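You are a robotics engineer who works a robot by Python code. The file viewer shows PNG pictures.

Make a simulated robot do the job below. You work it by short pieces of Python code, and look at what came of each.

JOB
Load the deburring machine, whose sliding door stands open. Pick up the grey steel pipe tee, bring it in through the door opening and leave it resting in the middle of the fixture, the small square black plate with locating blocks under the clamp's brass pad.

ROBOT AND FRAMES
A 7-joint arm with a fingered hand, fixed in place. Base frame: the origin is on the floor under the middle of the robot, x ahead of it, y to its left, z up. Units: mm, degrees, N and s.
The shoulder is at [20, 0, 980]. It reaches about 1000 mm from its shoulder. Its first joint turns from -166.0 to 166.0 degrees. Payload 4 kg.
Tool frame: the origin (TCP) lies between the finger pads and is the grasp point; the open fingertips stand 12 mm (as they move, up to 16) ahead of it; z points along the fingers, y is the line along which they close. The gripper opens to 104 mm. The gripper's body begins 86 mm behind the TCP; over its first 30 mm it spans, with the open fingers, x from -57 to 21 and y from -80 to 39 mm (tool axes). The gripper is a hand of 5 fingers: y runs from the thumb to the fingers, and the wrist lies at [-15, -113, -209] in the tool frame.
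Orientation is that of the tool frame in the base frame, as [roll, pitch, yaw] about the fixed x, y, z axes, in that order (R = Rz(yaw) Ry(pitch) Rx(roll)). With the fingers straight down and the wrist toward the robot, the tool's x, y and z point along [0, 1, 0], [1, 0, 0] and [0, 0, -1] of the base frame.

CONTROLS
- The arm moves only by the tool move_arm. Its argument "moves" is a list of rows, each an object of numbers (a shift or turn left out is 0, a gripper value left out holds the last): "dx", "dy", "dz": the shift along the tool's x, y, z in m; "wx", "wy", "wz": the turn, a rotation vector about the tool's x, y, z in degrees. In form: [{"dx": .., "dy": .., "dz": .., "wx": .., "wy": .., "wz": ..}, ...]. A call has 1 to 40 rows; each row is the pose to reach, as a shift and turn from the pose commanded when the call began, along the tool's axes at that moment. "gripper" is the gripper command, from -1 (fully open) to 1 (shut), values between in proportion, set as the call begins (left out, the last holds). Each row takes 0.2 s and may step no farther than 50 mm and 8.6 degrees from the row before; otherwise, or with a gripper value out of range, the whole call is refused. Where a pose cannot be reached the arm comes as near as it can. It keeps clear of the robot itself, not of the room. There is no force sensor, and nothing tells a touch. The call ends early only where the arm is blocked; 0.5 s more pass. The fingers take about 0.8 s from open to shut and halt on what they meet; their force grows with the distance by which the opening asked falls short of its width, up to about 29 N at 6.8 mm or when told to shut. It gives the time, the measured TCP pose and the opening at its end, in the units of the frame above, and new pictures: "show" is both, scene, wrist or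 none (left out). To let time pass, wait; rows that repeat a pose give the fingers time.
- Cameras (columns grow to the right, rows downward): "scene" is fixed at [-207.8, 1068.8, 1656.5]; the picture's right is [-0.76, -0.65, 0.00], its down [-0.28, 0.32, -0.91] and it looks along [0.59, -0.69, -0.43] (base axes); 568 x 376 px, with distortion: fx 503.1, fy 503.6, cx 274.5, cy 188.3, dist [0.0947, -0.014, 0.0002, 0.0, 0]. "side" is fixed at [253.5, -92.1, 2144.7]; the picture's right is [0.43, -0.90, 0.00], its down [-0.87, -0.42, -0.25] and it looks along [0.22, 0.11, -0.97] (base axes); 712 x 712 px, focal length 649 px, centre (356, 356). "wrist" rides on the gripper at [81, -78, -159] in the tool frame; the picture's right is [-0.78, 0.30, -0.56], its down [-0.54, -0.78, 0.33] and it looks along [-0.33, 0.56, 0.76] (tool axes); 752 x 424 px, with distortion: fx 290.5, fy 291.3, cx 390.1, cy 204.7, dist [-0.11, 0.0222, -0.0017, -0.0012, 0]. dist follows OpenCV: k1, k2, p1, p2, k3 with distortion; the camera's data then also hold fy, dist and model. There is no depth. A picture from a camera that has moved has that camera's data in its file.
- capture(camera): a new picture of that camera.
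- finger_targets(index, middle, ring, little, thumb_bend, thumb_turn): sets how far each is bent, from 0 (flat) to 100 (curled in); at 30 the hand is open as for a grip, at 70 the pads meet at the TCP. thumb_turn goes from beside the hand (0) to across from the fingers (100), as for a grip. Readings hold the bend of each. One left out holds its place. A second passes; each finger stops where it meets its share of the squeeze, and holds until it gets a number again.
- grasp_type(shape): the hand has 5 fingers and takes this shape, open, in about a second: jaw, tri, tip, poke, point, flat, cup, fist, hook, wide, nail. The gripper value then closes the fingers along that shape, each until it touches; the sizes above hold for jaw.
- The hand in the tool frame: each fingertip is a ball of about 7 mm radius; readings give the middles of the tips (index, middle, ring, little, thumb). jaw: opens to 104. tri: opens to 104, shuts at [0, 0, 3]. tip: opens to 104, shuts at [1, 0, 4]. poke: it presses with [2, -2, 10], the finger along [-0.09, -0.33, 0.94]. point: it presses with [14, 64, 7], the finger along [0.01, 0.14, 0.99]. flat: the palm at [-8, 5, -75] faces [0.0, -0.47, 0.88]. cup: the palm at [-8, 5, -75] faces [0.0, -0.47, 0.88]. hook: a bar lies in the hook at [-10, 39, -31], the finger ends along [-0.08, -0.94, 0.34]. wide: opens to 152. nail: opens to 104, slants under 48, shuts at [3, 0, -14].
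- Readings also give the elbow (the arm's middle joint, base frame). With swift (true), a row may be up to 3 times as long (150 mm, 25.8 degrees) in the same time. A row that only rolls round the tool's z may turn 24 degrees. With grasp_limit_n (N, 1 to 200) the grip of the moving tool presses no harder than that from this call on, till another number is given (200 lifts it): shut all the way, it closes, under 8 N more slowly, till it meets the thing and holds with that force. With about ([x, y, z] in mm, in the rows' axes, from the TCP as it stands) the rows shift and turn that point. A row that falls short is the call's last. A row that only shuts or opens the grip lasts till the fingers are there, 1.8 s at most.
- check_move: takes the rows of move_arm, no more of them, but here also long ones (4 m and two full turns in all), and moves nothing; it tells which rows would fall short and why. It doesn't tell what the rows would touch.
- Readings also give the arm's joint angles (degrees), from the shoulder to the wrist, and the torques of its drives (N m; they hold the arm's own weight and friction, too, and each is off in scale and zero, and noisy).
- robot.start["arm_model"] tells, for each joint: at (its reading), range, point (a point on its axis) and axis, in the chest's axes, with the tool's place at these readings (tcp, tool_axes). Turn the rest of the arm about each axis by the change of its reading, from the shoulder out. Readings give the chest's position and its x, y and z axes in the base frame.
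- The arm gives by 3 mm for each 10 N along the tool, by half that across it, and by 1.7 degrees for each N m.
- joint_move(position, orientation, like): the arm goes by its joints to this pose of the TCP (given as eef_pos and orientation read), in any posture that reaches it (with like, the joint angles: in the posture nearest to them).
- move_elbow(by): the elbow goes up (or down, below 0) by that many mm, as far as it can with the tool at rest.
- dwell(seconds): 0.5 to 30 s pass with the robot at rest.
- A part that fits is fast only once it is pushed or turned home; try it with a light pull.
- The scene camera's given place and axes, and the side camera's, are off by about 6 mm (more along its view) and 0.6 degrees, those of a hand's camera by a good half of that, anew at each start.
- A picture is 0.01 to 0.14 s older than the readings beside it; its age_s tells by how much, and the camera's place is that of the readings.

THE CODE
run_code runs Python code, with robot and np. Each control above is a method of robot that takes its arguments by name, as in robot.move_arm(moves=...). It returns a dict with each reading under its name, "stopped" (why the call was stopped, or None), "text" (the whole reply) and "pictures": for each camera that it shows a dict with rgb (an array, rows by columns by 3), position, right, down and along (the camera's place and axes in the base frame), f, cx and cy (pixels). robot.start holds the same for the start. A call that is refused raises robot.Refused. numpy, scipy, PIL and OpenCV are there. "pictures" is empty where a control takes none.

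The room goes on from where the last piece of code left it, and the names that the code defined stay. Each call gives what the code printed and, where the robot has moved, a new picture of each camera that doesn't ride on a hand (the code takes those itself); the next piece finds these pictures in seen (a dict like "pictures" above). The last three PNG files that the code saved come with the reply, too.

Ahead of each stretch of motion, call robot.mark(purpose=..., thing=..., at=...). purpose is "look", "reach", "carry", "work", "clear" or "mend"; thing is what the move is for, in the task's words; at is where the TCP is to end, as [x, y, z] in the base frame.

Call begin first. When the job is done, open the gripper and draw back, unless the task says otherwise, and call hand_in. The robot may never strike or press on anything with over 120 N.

Request:
begin()

```text
The code runs in /workdir/runs/start0.
time_s: 0.0
eef_pos: [391.7, 82.5, 1202.9]
orientation: [179.9, 0.0, 90.0]
opening: 103.5
shape: jaw
bend: [30.0, 30.0, 30.0, 30.0, 30.0, 97.0]
fingertips: [[6.2, 57.7, 2.1], [-11.2, 58.9, 4.5], [-28.2, 58.9, 0.0], [-42.5, 57.0, -19.5], [0.4, -59.2, 2.0]]
joint angles: [-67.8, -22.3, -34.5, 96.2, -32.8, 70.9, 33.8]
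joint torques: [-0.31, 1.67, 2.57, -8.37, -0.34, -0.77, 0.05]
elbow: [-32.5, -134.2, 1334.5]
chest position: [-0.1, 0.2, 981.0]
chest axes: [[1.0, 0.0002, 0.0], [-0.0002, 1.0, 0.0], [0.0, 0.0, 1.0]]
at 0 s; pictures: scene, side
```

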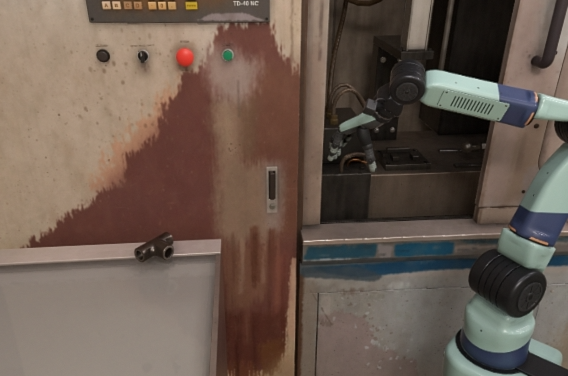

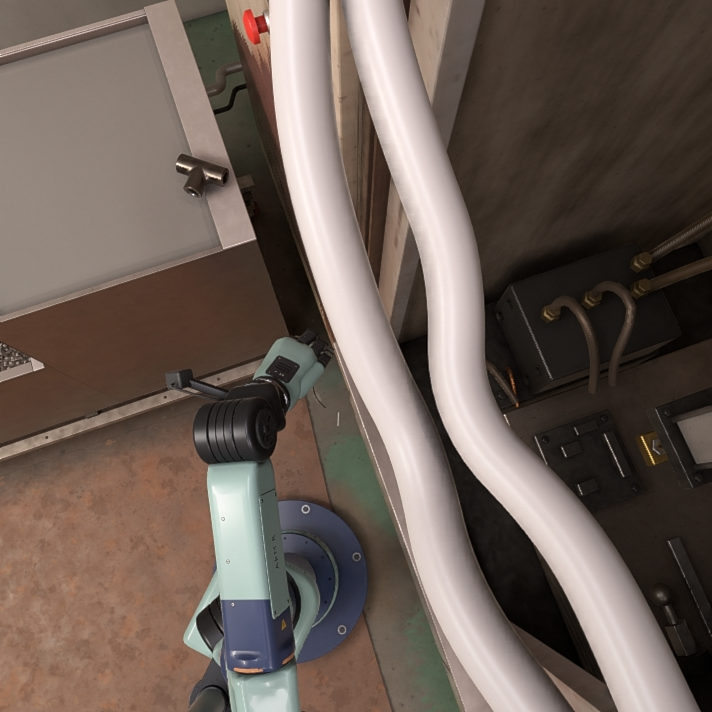

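```python
import numpy as np, cv2, json
from PIL import Image
s=robot.start
for k,v in s.items():
    if k not in('pictures',): print(k, v if k!='text' else '')
for k,p in s['pictures'].items():
    print(k,{a:b for a,b in p.items() if a!='rgb'})
w=robot.capture(camera='wrist')
print(w.keys())
p=w['pictures']['wrist']; print({a:b for a,b in p.items() if a!='rgb'})
Image.fromarray(p['rgb']).resize((1504,848),Image.LANCZOS).save('w0.png')
Image.fromarray(s['pictures']['scene']['rgb']).resize((1704,1128),Image.LANCZOS).save('sc0.png')
Image.fromarray(s['pictures']['side']['rgb']).resize((1424,1424),Image.LANCZOS).save('si0.png')
W0=p
```

```text
stopped None
text 
time_s 0.0
eef_pos [391.7, 82.5, 1202.9]
orientation [179.9, 0.0, 90.0]
opening 103.5
shape jaw
bend [30.0, 30.0, 30.0, 30.0, 30.0, 97.0]
fingertips [[6.2, 57.7, 2.1], [-11.2, 58.9, 4.5], [-28.2, 58.9, 0.0], [-42.5, 57.0, -19.5], [0.4, -59.2, 2.0]]
joint angles [-67.8, -22.3, -34.5, 96.2, -32.8, 70.9, 33.8]
joint torques [-0.31, 1.67, 2.57, -8.37, -0.34, -0.77, 0.05]
elbow [-32.5, -134.2, 1334.5]
chest position [-0.1, 0.2, 981.0]
chest axes [[1.0, 0.0002, 0.0], [-0.0002, 1.0, 0.0], [0.0, 0.0, 1.0]]
arm_model {'at': [-67.81, -22.31, -34.55, 96.18, -32.78, 70.92, 33.84], 'range': [[-164.0, 164.0], [-84.0, 118.0], [-147.0, 147.0], [2.0, 152.0], [-164.0, 164.0], [-115.0, 115.0], [-172.0, 172.0]], 'point': [[20.0, 0.0, -190.0], [20.0, 0.0, 0.0], [3.7, -40.1, 105.5], [-34.5, -133.6, 351.6], [65.7, -69.5, 377.2], [278.5, 66.5, 431.8], [320.6, 66.5, 375.9]], 'axis': [[0.0, 0.0, -1.0], [-0.926, 0.3776, 0.0], [-0.1433, -0.3515, 0.9252], [-0.5646, 0.7968, 0.2153], [0.8235, 0.5265, 0.2112], [-0.4449, 0.8305, -0.3352], [0.6018, 0.0001, -0.7987]], 'slides': [False, False, False, False, False, False, False], 'tcp': [391.9, 81.5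, 222.6], 'tool_axes': [[-0.0002, 1.0, -0.0001], [1.0, 0.0002, 0.0], [0.0, -0.0001, -1.0]]}
scene {'position': array([-207.8, 1068.8, 1656.5]), 'right': array([-0.7588, -0.6514,  0.    ]), 'down': array([-0.277 ,  0.3227, -0.9051]), 'along': array([ 0.5895, -0.6867, -0.4253]), 'f': 503.1, 'cx': 274.5, 'cy': 188.3, 'fy': 503.6, 'dist': array([ 0.0947, -0.014 ,  0.0002,  0.    ,  0.    ]), 'model': 'radial', 'age_s': 0.019}
wrist {'position': array([ 313.8,  163.6, 1362.9]), 'right': array([ 0.2963, -0.7767,  0.5557]), 'down': array([-0.7767, -0.5346, -0.3331]), 'along': array([ 0.5558, -0.333 , -0.7617]), 'f': 290.5, 'cx': 390.1, 'cy': 204.7, 'fy': 291.3, 'dist': array([-0.11  ,  0.0222, -0.0017, -0.0012,  0.    ]), 'model': 'radial', 'age_s': 0.043}
side {'position': array([ 253.5,  -92.1, 2144.7]), 'right': array([ 0.4319, -0.9019,  0.    ]), 'down': array([-0.8743, -0.4187, -0.2457]), 'along': array([ 0.2216,  0.1061, -0.9694]), 'f': 648.7, 'cx': 356.0, 'cy': 356.0, 'age_s': 0.045}
dict_keys(['stopped', 'text', 'taken', 'pictures'])
{'position': array([ 313.8,  163.6, 1362.9]), 'right': array([ 0.2963, -0.7767,  0.5557]), 'down': array([-0.7767, -0.5346, -0.3331]), 'along': array([ 0.5558, -0.333 , -0.7617]), 'f': 290.5, 'cx': 390.1, 'cy': 204.7, 'fy': 291.3, 'dist': array([-0.11  ,  0.0222, -0.0017, -0.0012,  0.    ]), 'model': 'radial', 'age_s': 0.043}
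at 0 s; pictures: w0.png, sc0.png, si0.png
```

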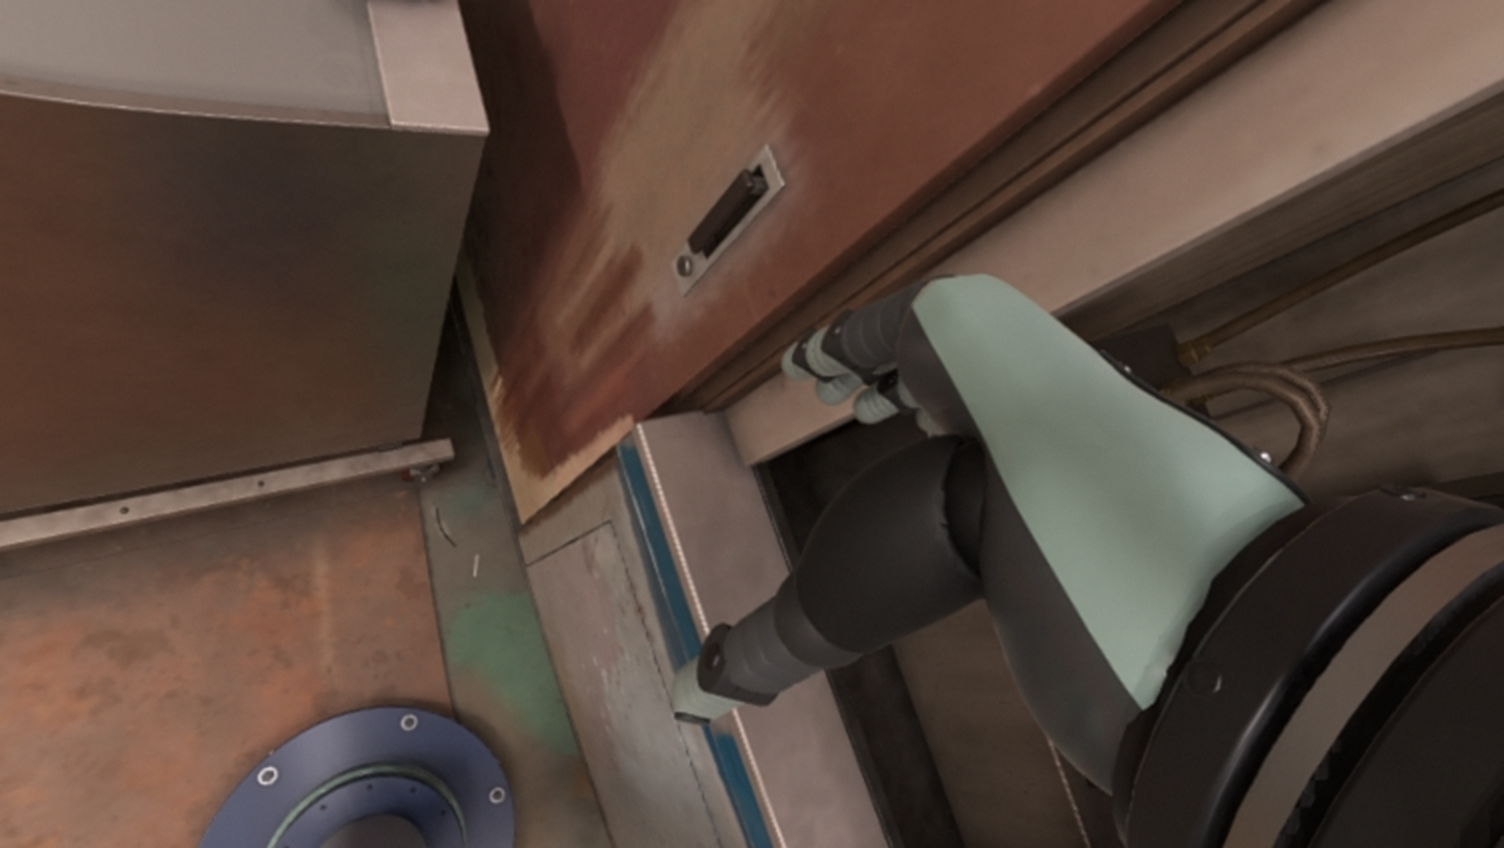

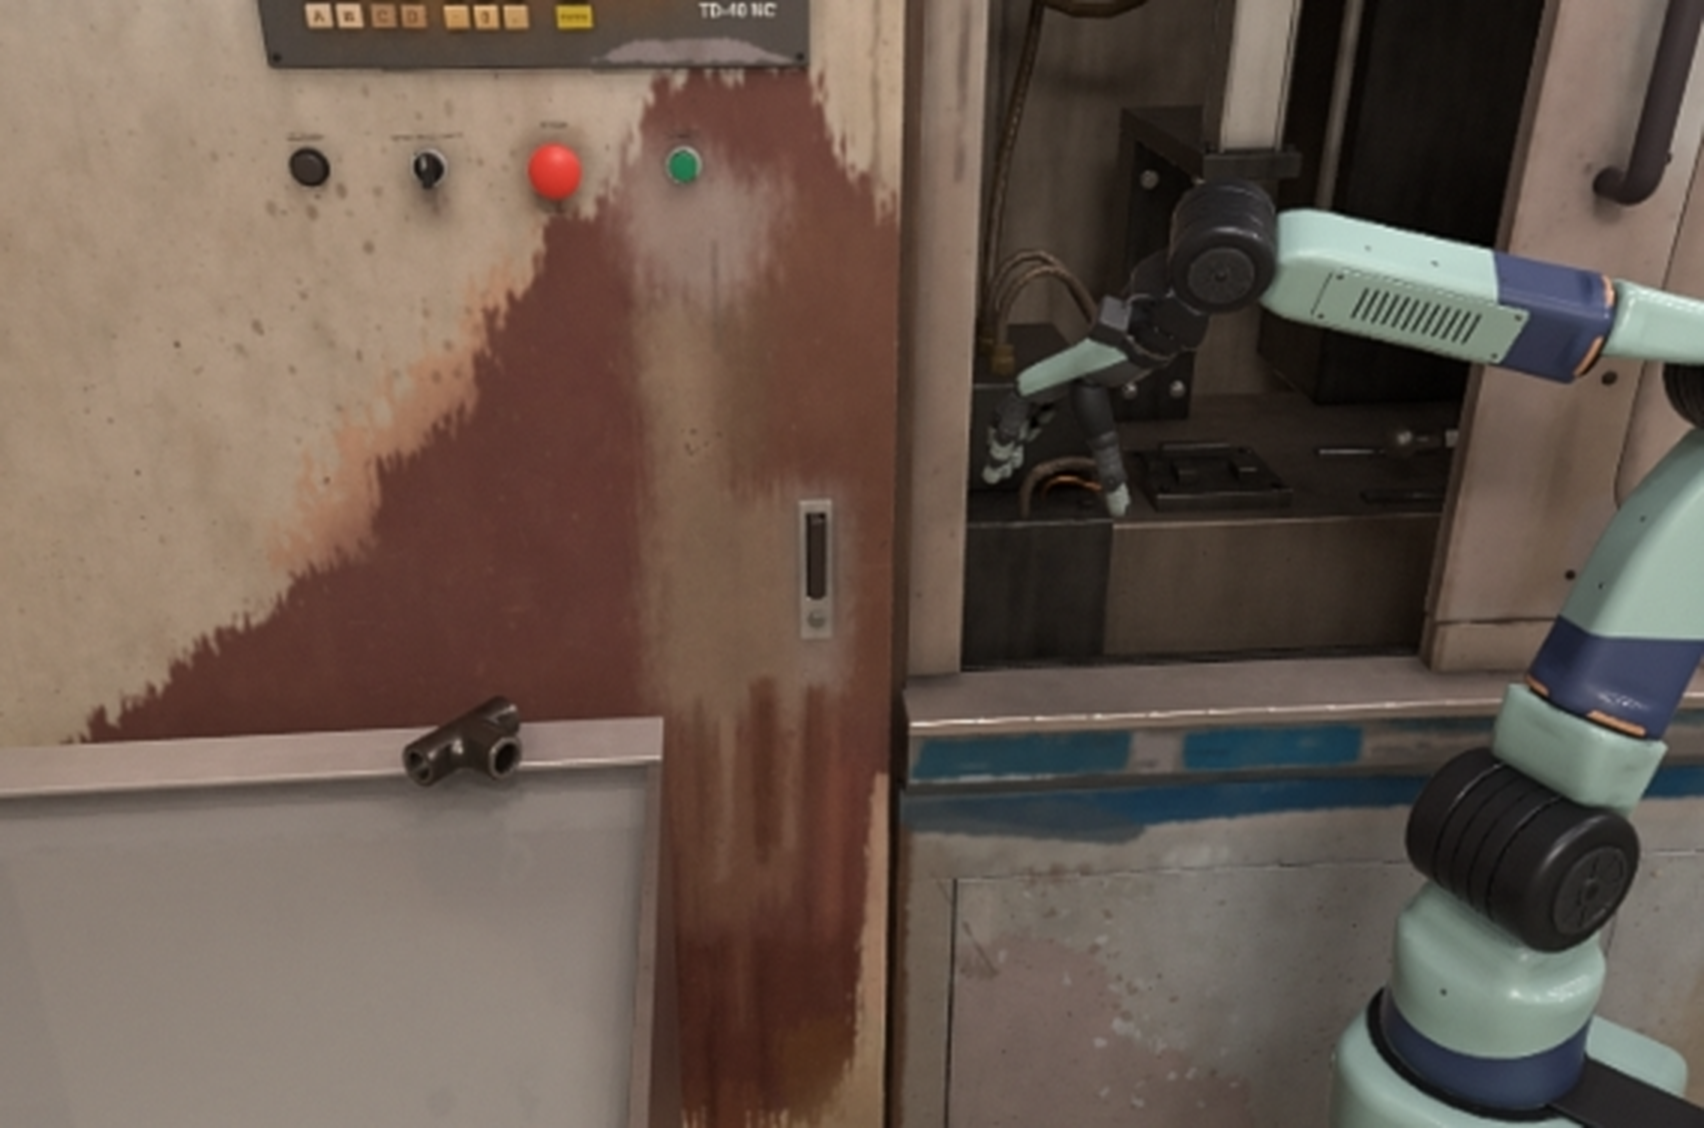

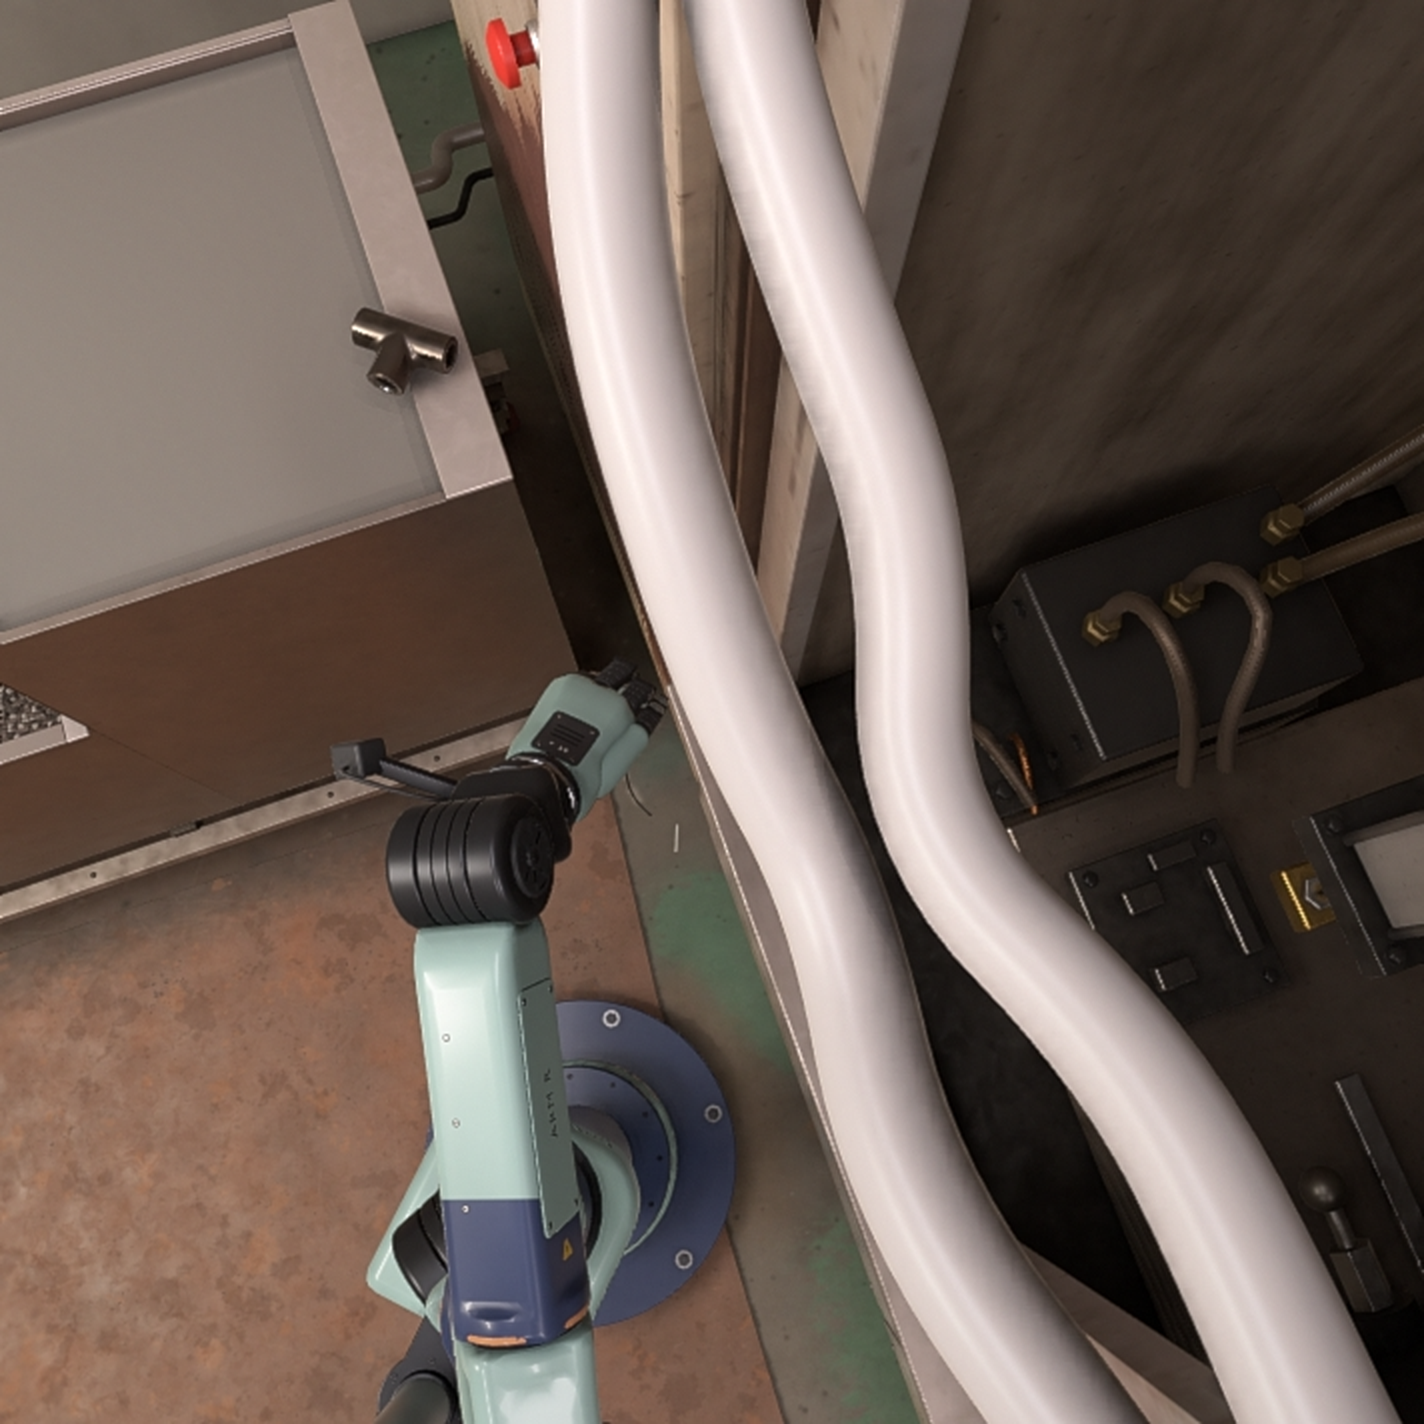

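```python
from PIL import ImageDraw
SC=s['pictures']['scene']; SI=s['pictures']['side']
def K(p): return np.array([[p['f'],0,p['cx']],[0,p.get('fy',p['f']),p['cy']],[0,0,1.]])
def D(p): return np.array(p.get('dist',np.zeros(5)),float)
def Rc(p): return np.array([p['right'],p['down'],p['along']],float)
def ray(p,u,v):
    n=cv2.undistortPointsIter(np.array([[[u,v]]],float),K(p),D(p),None,None,(3,100,1e-9))[0,0]
    d=Rc(p).T@np.array([n[0],n[1],1.]); return np.array(p['position'],float),d/np.linalg.norm(d)
def proj(p,X):
    X=np.atleast_2d(np.array(X,float)); c=(X-p['position'])@Rc(p).T
    return cv2.projectPoints(c,np.zeros(3),np.zeros(3),K(p),D(p))[0][:,0]
def tri(*obs):
    A=np.zeros((3,3));b=np.zeros(3);rs=[]
    for p,u,v in obs:
        o,d=ray(p,u,v);M=np.eye(3)-np.outer(d,d);A+=M;b+=M@o;rs.append((o,M))
    X=np.linalg.solve(A,b);return X.round(1),[round(float(np.linalg.norm(M@(X-o))),1) for o,M in rs]
def onz(p,u,v,z):
    o,d=ray(p,u,v);return (o+d*(z-o[2])/d[2]).round(1)
def crop(p,x0,y0,x1,y1,k,name,gam=1.0,step=10,pts=None):
    im=p['rgb'][y0:y1,x0:x1].astype(float)/255
    im=(im**gam*255).clip(0,255).astype(np.uint8)
    im=Image.fromarray(im).resize(((x1-x0)*k,(y1-y0)*k),Image.BICUBIC);d=ImageDraw.Draw(im)
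    for x in range((x0//step+1)*step,x1,step):
        X=(x-x0+.5)*k;d.line([X,0,X,8],fill='cyan');d.text((X+2,8),str(x),fill='cyan')
        for y in range((y0//step+1)*step,y1,step):
            Y=(y-y0+.5)*k; d.ellipse([X-1,Y-1,X+1,Y+1],fill='cyan')
    for y in range((y0//step+1)*step,y1,step):
        Y=(y-y0+.5)*k;d.line([0,Y,8,Y],fill='cyan');d.text((10,Y-5),str(y),fill='cyan')
    if pts is not None:
        for u,v in pts:
            X=(u-x0+.5)*k;Y=(v-y0+.5)*k;d.ellipse([X-2,Y-2,X+2,Y+2],fill='red')
    im.save(name)
crop(SC,120,220,230,280,12,'a.png',0.7)
crop(SI,160,135,270,255,10,'b.png',0.8)
crop(SI,500,380,712,540,7,'c.png',0.5)
```

```text
at 0 s; pictures: a.png, b.png, c.png
```

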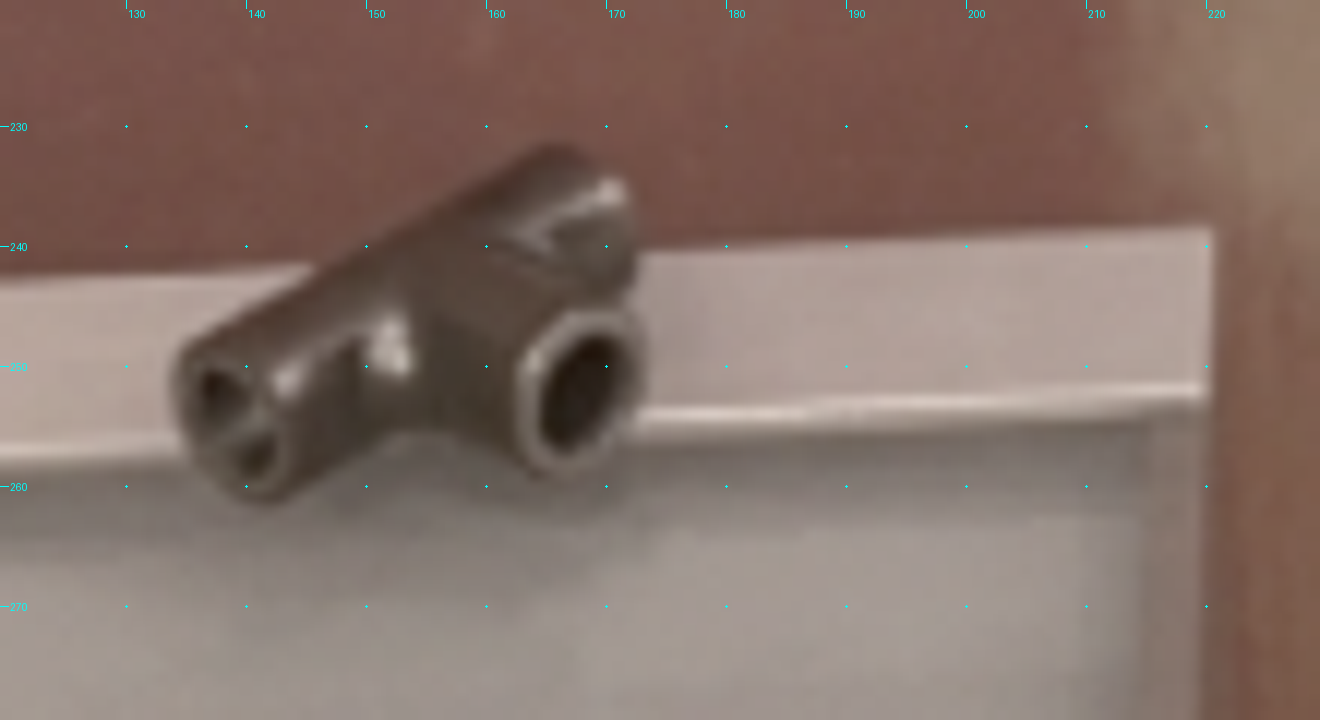

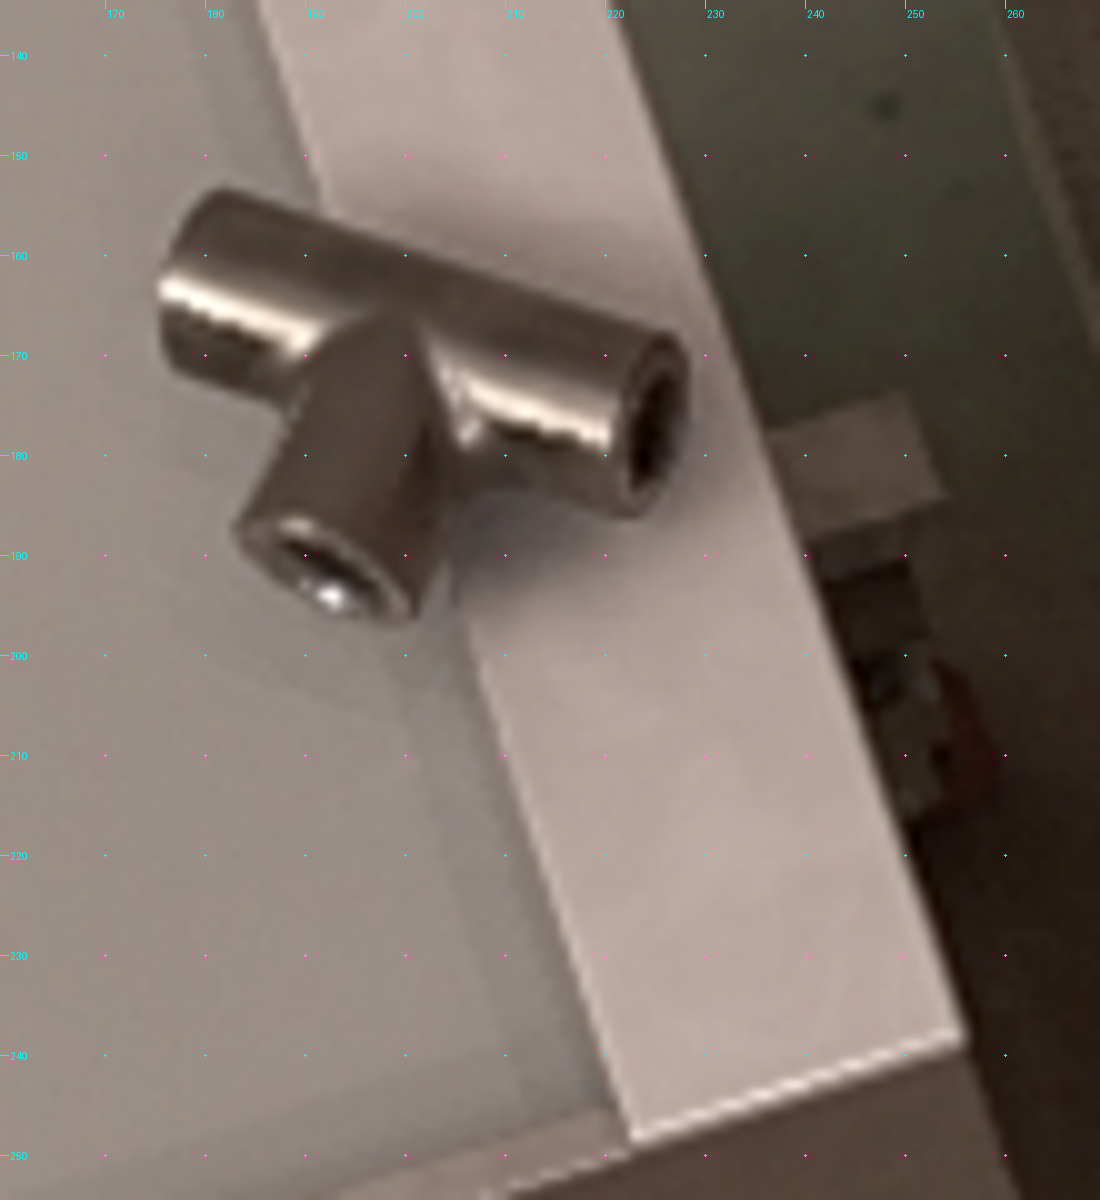

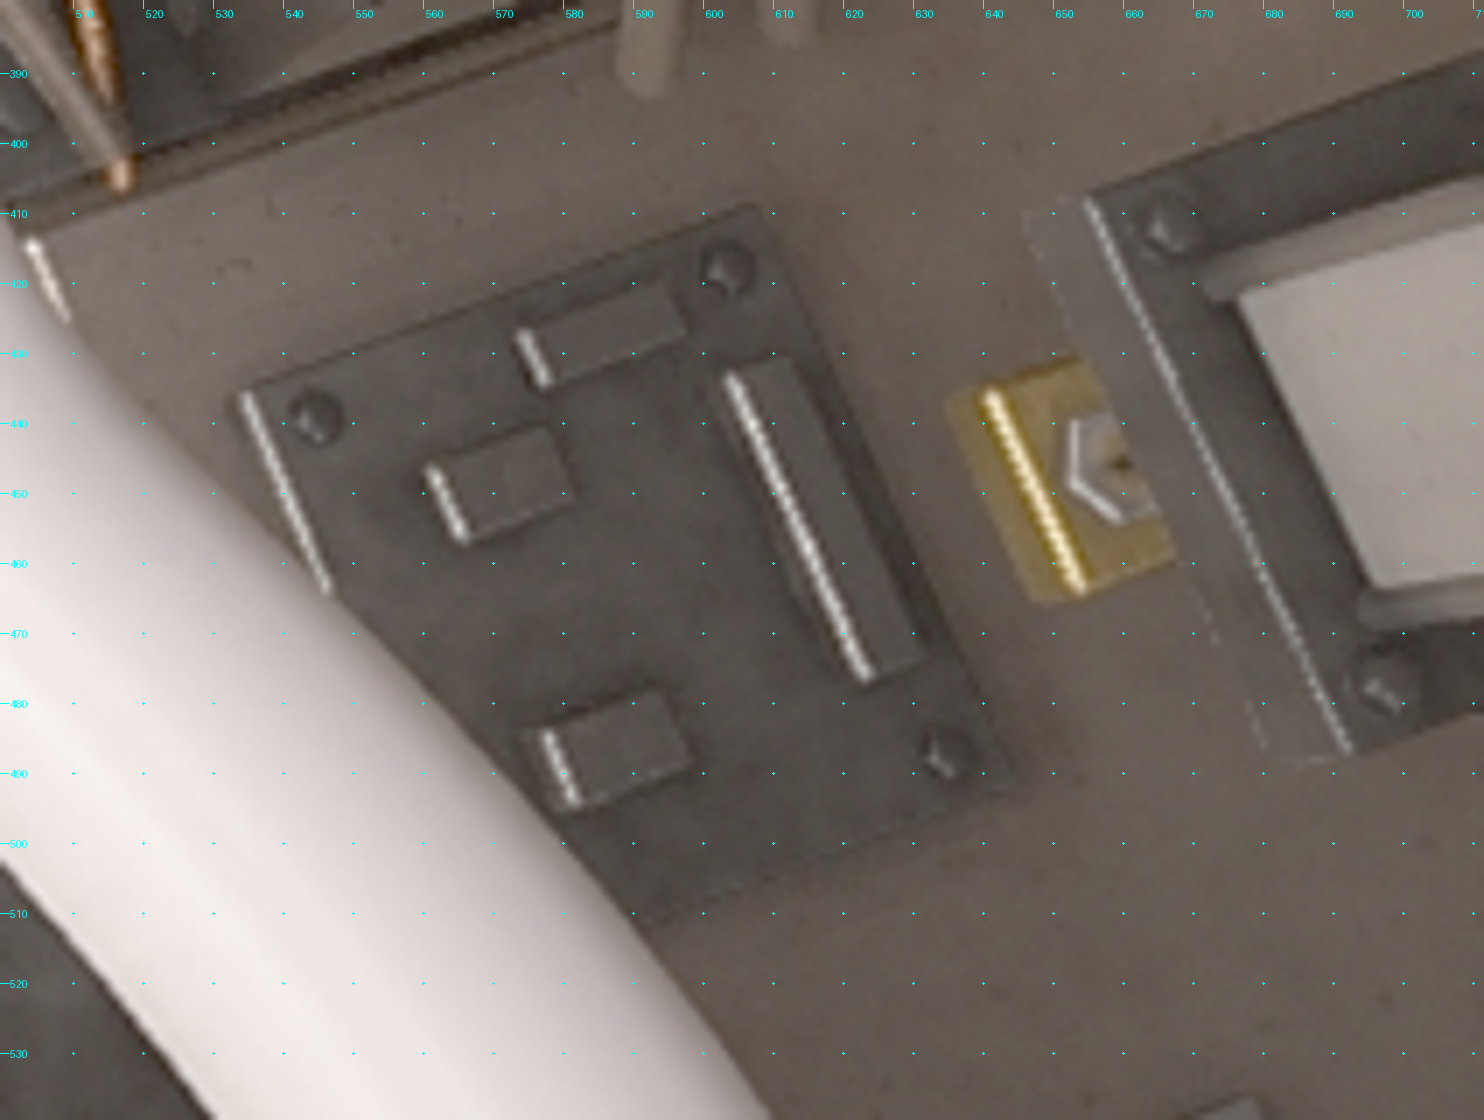

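```python
crop(SC,360,125,490,185,11,'a.png',0.5)
crop(SC,290,0,568,260,5,'b.png',0.55,step=20)
```

```text
at 0 s; pictures: a.png, b.png
```

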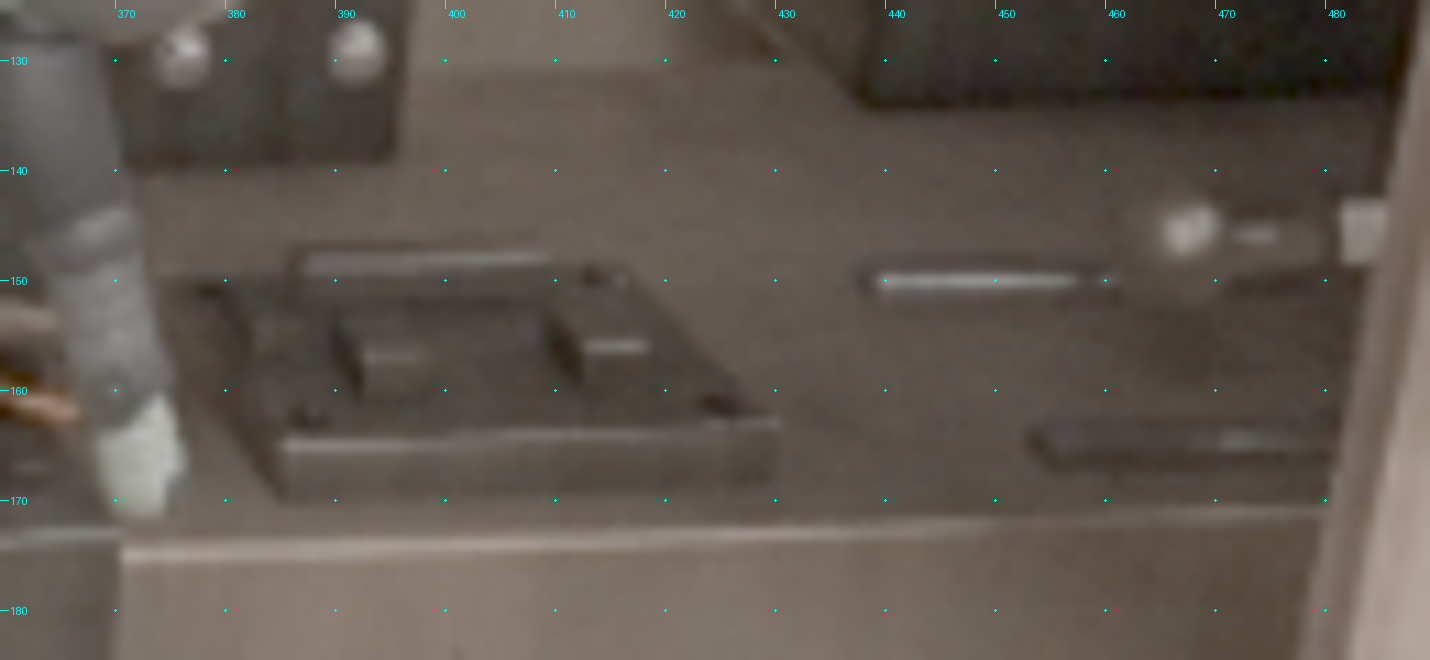

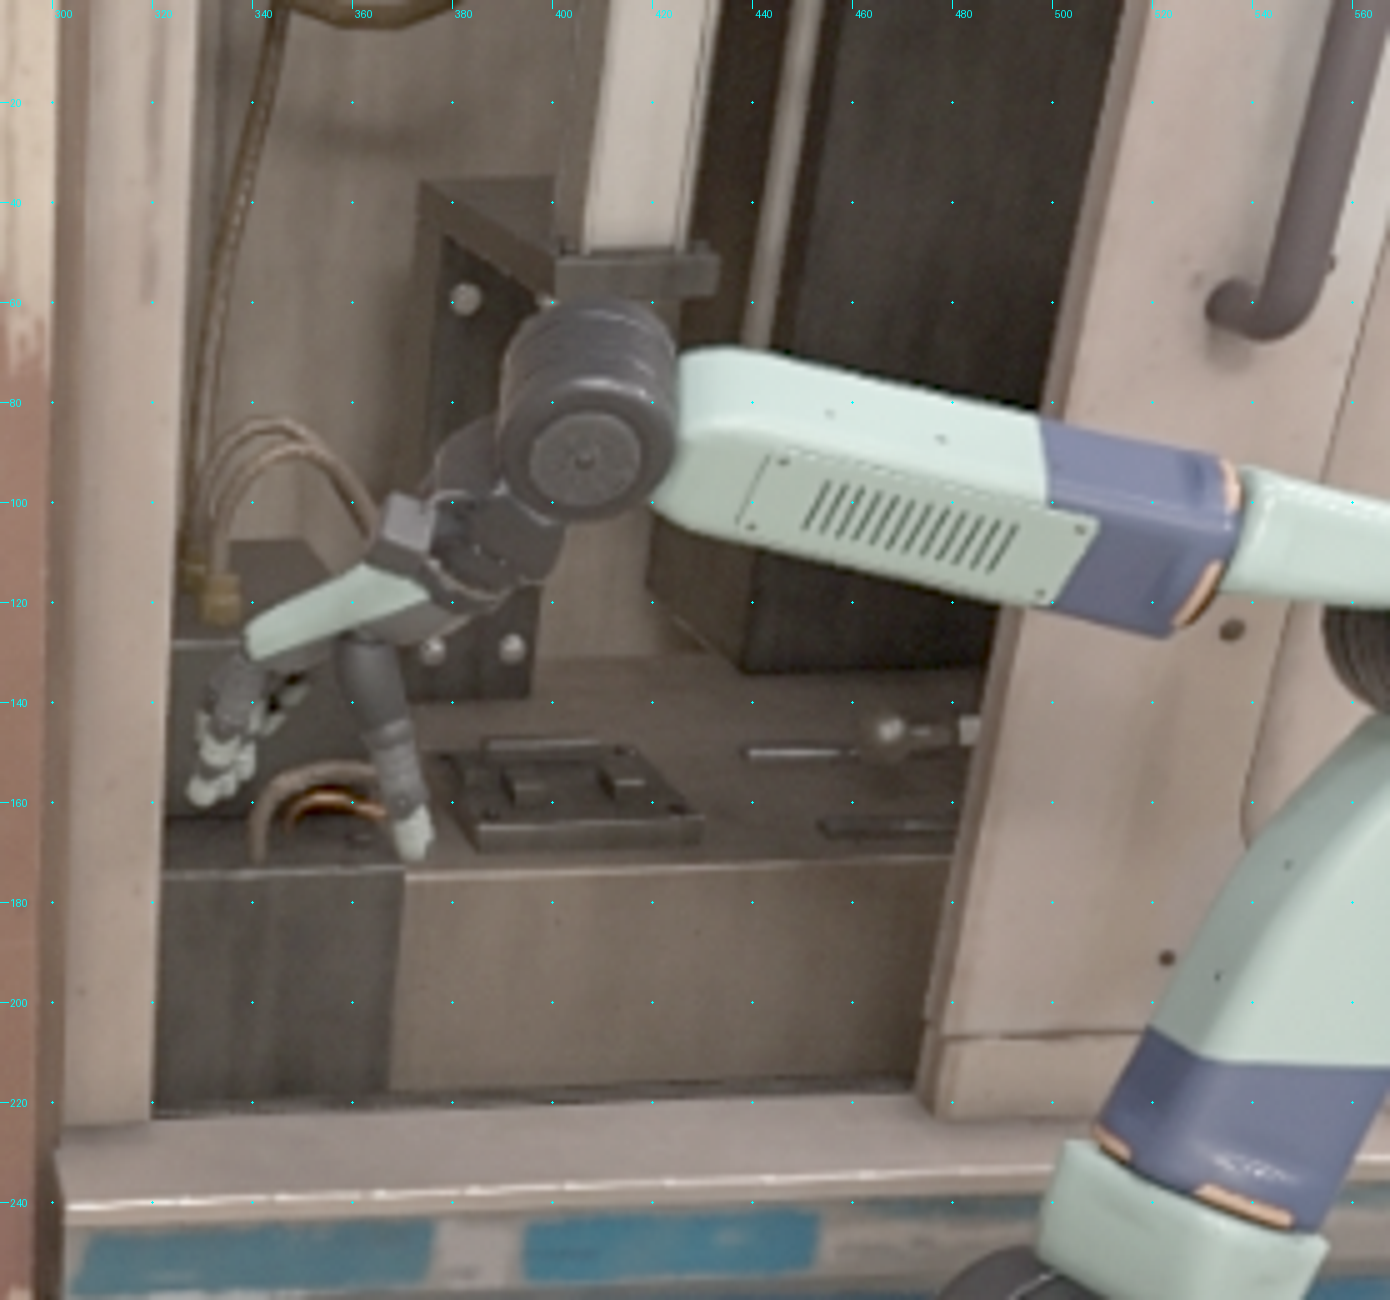

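```python
pts={'teeA':((178.5,162.5),(139.3,255)),'teeB':((224.5,177),(167,238.5)),'teeC':((192.3,191.3),(168,252.3)),
'tabcorner':((255.8,238.3),(220.5,238.5)),'tabcorner2':((223,248.5),(219.7,252)),
'fxFL':((534.5,435.5),(385,165)),'fxBR':((645,491.5),(417.5,149)),'bFL':((544.7,439),(387.5,162.5)),'bBL':((603.5,418),(378.5,151)),'bBR':((635,487),(413.5,149.5)),
'backblkL':((604,433),(387,148.5)),'backblkR':((623.3,476.7),(409.5,147.8)),
'blkL_l':((561,446),(392.5,156.8)),'blkL_r':((565.5,457),(398.5,156.7)),'blkR_l':((577.5,484),(412.3,156)),'blkR_r':((581.5,494.5),(418.5,156)),
'bedFL':((504,414),(370.5,175)),'cylFL':((655,408),(404,50.5)),'cylFR':((692.5,487),(433.5,50)),'cylFLb':((646,410),(404,59)),'cylFRb':((681,489),(432.5,58.5)),
'estop':((250,26),(185,57)),'ball':((661,594),(467,146.5))}
P={}
for k,(a,b) in pts.items():
    P[k]=tri((SI,*a),(SC,*b));print(k,P[k])
print(tri((SI,255.8,238.3),(SC,220.5,238.5),(W0,243.5,66)), tri((SI,223,248.5),(SC,219.7,252),(W0,195.5,62.5)))
crop(W0,280,120,480,300,7,'a.png',0.6,step=20)
crop(W0,160,0,280,100,10,'b.png',0.8,step=10)
```

```text
teeA (array([ 707.3,  507.2, 1007. ]), [9.5, 9.5])
teeB (array([ 721. ,  414. , 1003.5]), [8.2, 8.2])
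teeC (array([ 666.2,  454.6, 1005. ]), [8.5, 8.5])
tabcorner (array([640.1, 306.5, 984.8]), [7.3, 7.3])
tabcorner2 (array([594. , 353.3, 985.3]), [7.2, 7.2])
fxFL (array([ 509.7, -309.5, 1029.8]), [4.3, 4.3])
fxBR (array([ 500.6, -513.5, 1028.2]), [6.4, 6.4])
bFL (array([ 510.8, -326.9, 1032.8]), [4.4, 4.4])
bBL (array([ 589.3, -405.7, 1030.4]), [4.3, 4.3])
bBR (array([ 502.6, -493.7, 1031.1]), [3.3, 3.3])
backblkL (array([ 561.2, -411.4, 1044.7]), [4.3, 4.3])
backblkR (array([ 506.1, -465.8, 1044.7]), [4.3, 4.3])
blkL_l (array([ 508.8, -353.5, 1045.1]), [4.4, 4.4])
blkL_r (array([ 494.7, -367. , 1045. ]), [4.6, 4.6])
blkR_l (array([ 462.3, -400.8, 1045.2]), [3.8, 3.8])
blkR_r (array([ 448.1, -413.2, 1045.3]), [4.9, 4.9])
bedFL (array([ 526.4, -250.9, 1009.5]), [4.5, 4.5])
cylFL (array([ 516.8, -359.1, 1382.5]), [7.2, 7.2])
cylFR (array([ 452.3, -428.3, 1379.8]), [3.4, 3.4])
cylFLb (array([ 516.1, -359.2, 1358.3]), [9.5, 9.5])
cylFRb (array([ 450.9, -427.3, 1355.2]), [3.1, 3.1])
estop (array([ 745. ,  292.2, 1434.5]), [9.3, 9.3])
ball (array([ 356.7, -580. , 1052. ]), [4.2, 4.2])
(array([640.6, 307.2, 987.5]), [5.4, 9.3, 4.1]) (array([594.7, 353.7, 987.3]), [5.6, 9.0, 3.5])
at 0 s; pictures: a.png, b.png
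```

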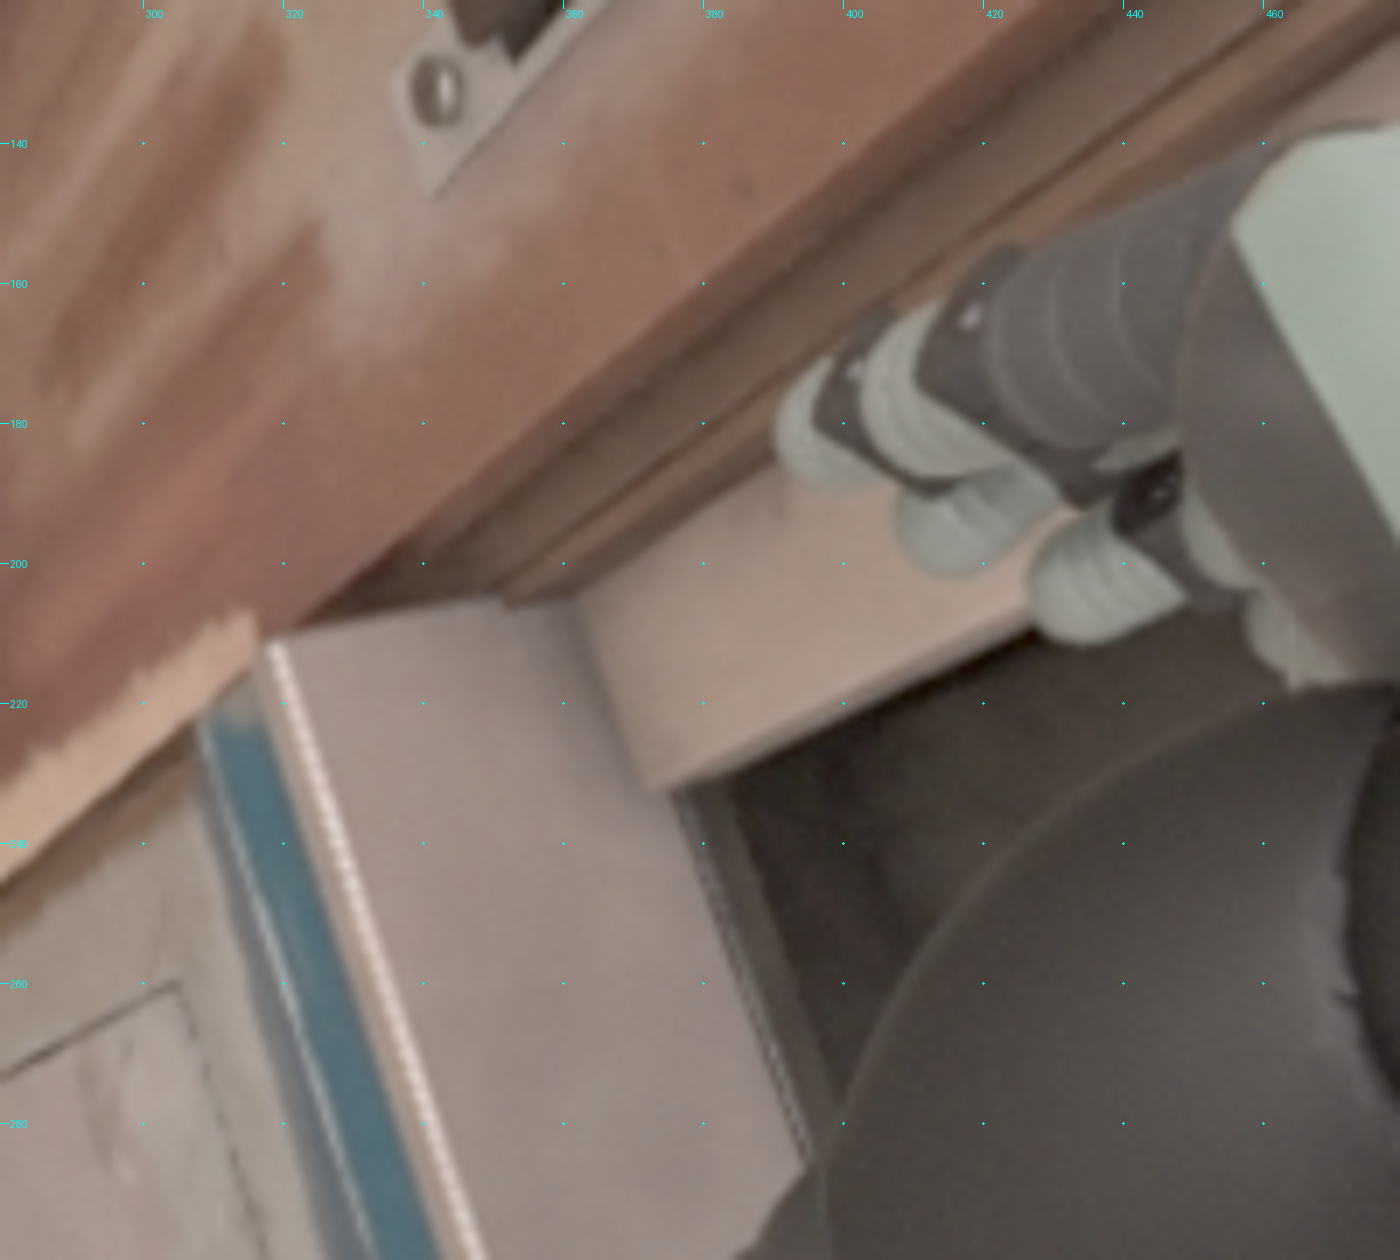

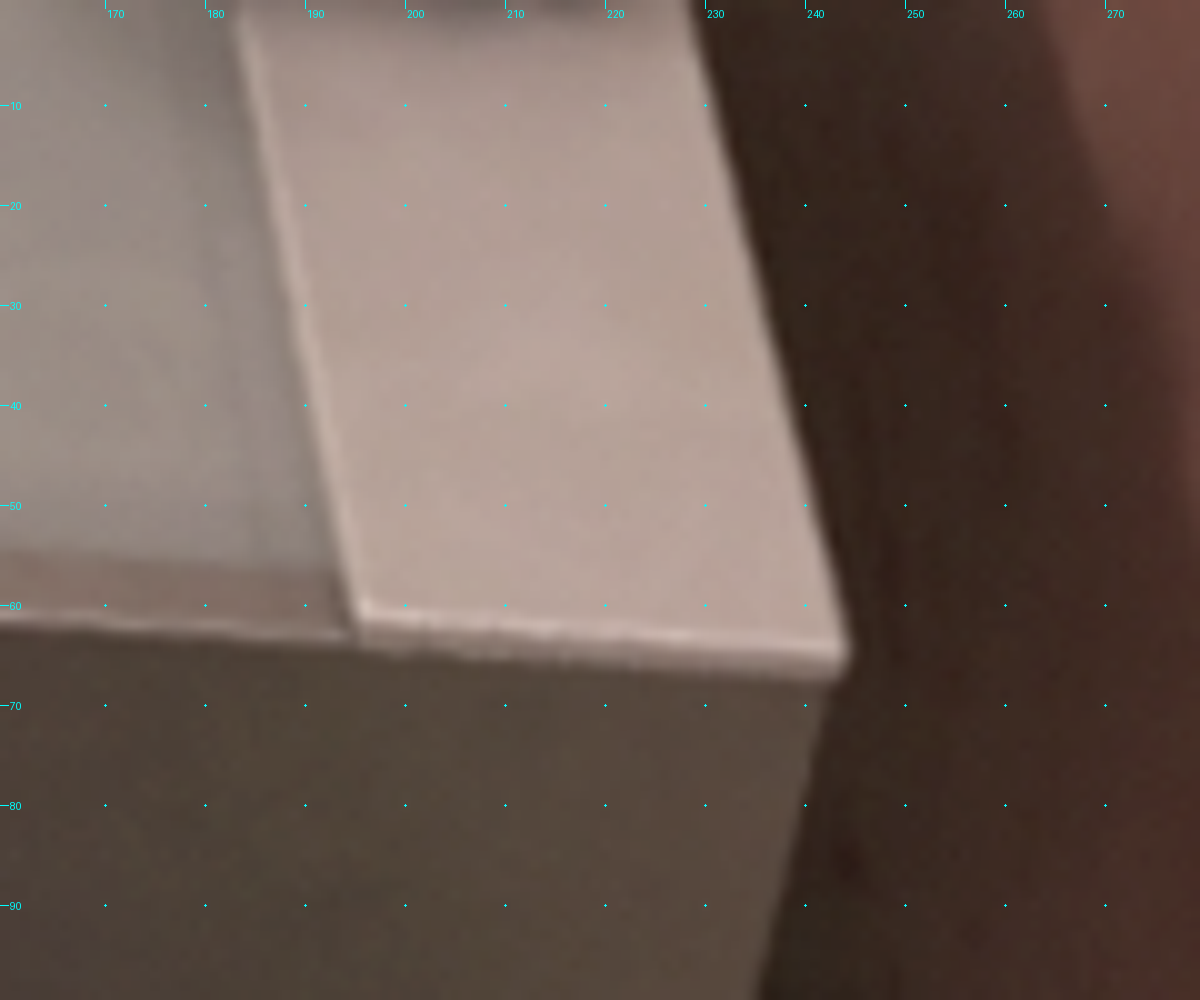

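```python
from scipy.spatial.transform import Rotation as Rot
def Rof(r): return Rot.from_euler('xyz',r['orientation'],degrees=True).as_matrix()
def tips(r): return np.array(r['eef_pos'])+np.array(r['fingertips'])@Rof(r).T
T0=tips(s);print(T0)
print(proj(SC,T0),proj(W0,T0),proj(SI,T0))
crop(SC,250,110,400,250,9,'a.png',0.7,pts=proj(SC,T0))
crop(W0,90,300,400,424,5,'b.png',0.7,step=20,pts=proj(W0,T0))
crop(SI,270,490,390,670,7,'c.png',0.7,step=20)
```

```text
[[ 449.40357731   88.7        1200.90070865]
 [ 450.60776427   71.3        1198.50280669]
 [ 450.59991029   54.3        1203.00279984]
 [ 448.66587928   40.         1222.49945402]
 [ 332.50358082   82.9        1200.79667961]]
[[330.64672262 153.73160701]
 [334.19320478 152.59526175]
 [338.12533649 149.08398911]
 [342.39135977 140.49566918]
 [373.10734036 164.77584093]] [[400.91354877 189.96302525]
 [416.20193915 201.99386634]
 [435.30632839 211.43306143]
 [464.91449329 215.14887702]
 [351.71087455 349.66862553]] [[303.93701058 345.98728835]
 [314.7278792  350.51851408]
 [324.69536233 354.50043676]
 [332.23490438 356.43704393]
 [271.62223888 417.09294836]]
at 0 s; pictures: a.png, b.png, c.png
```

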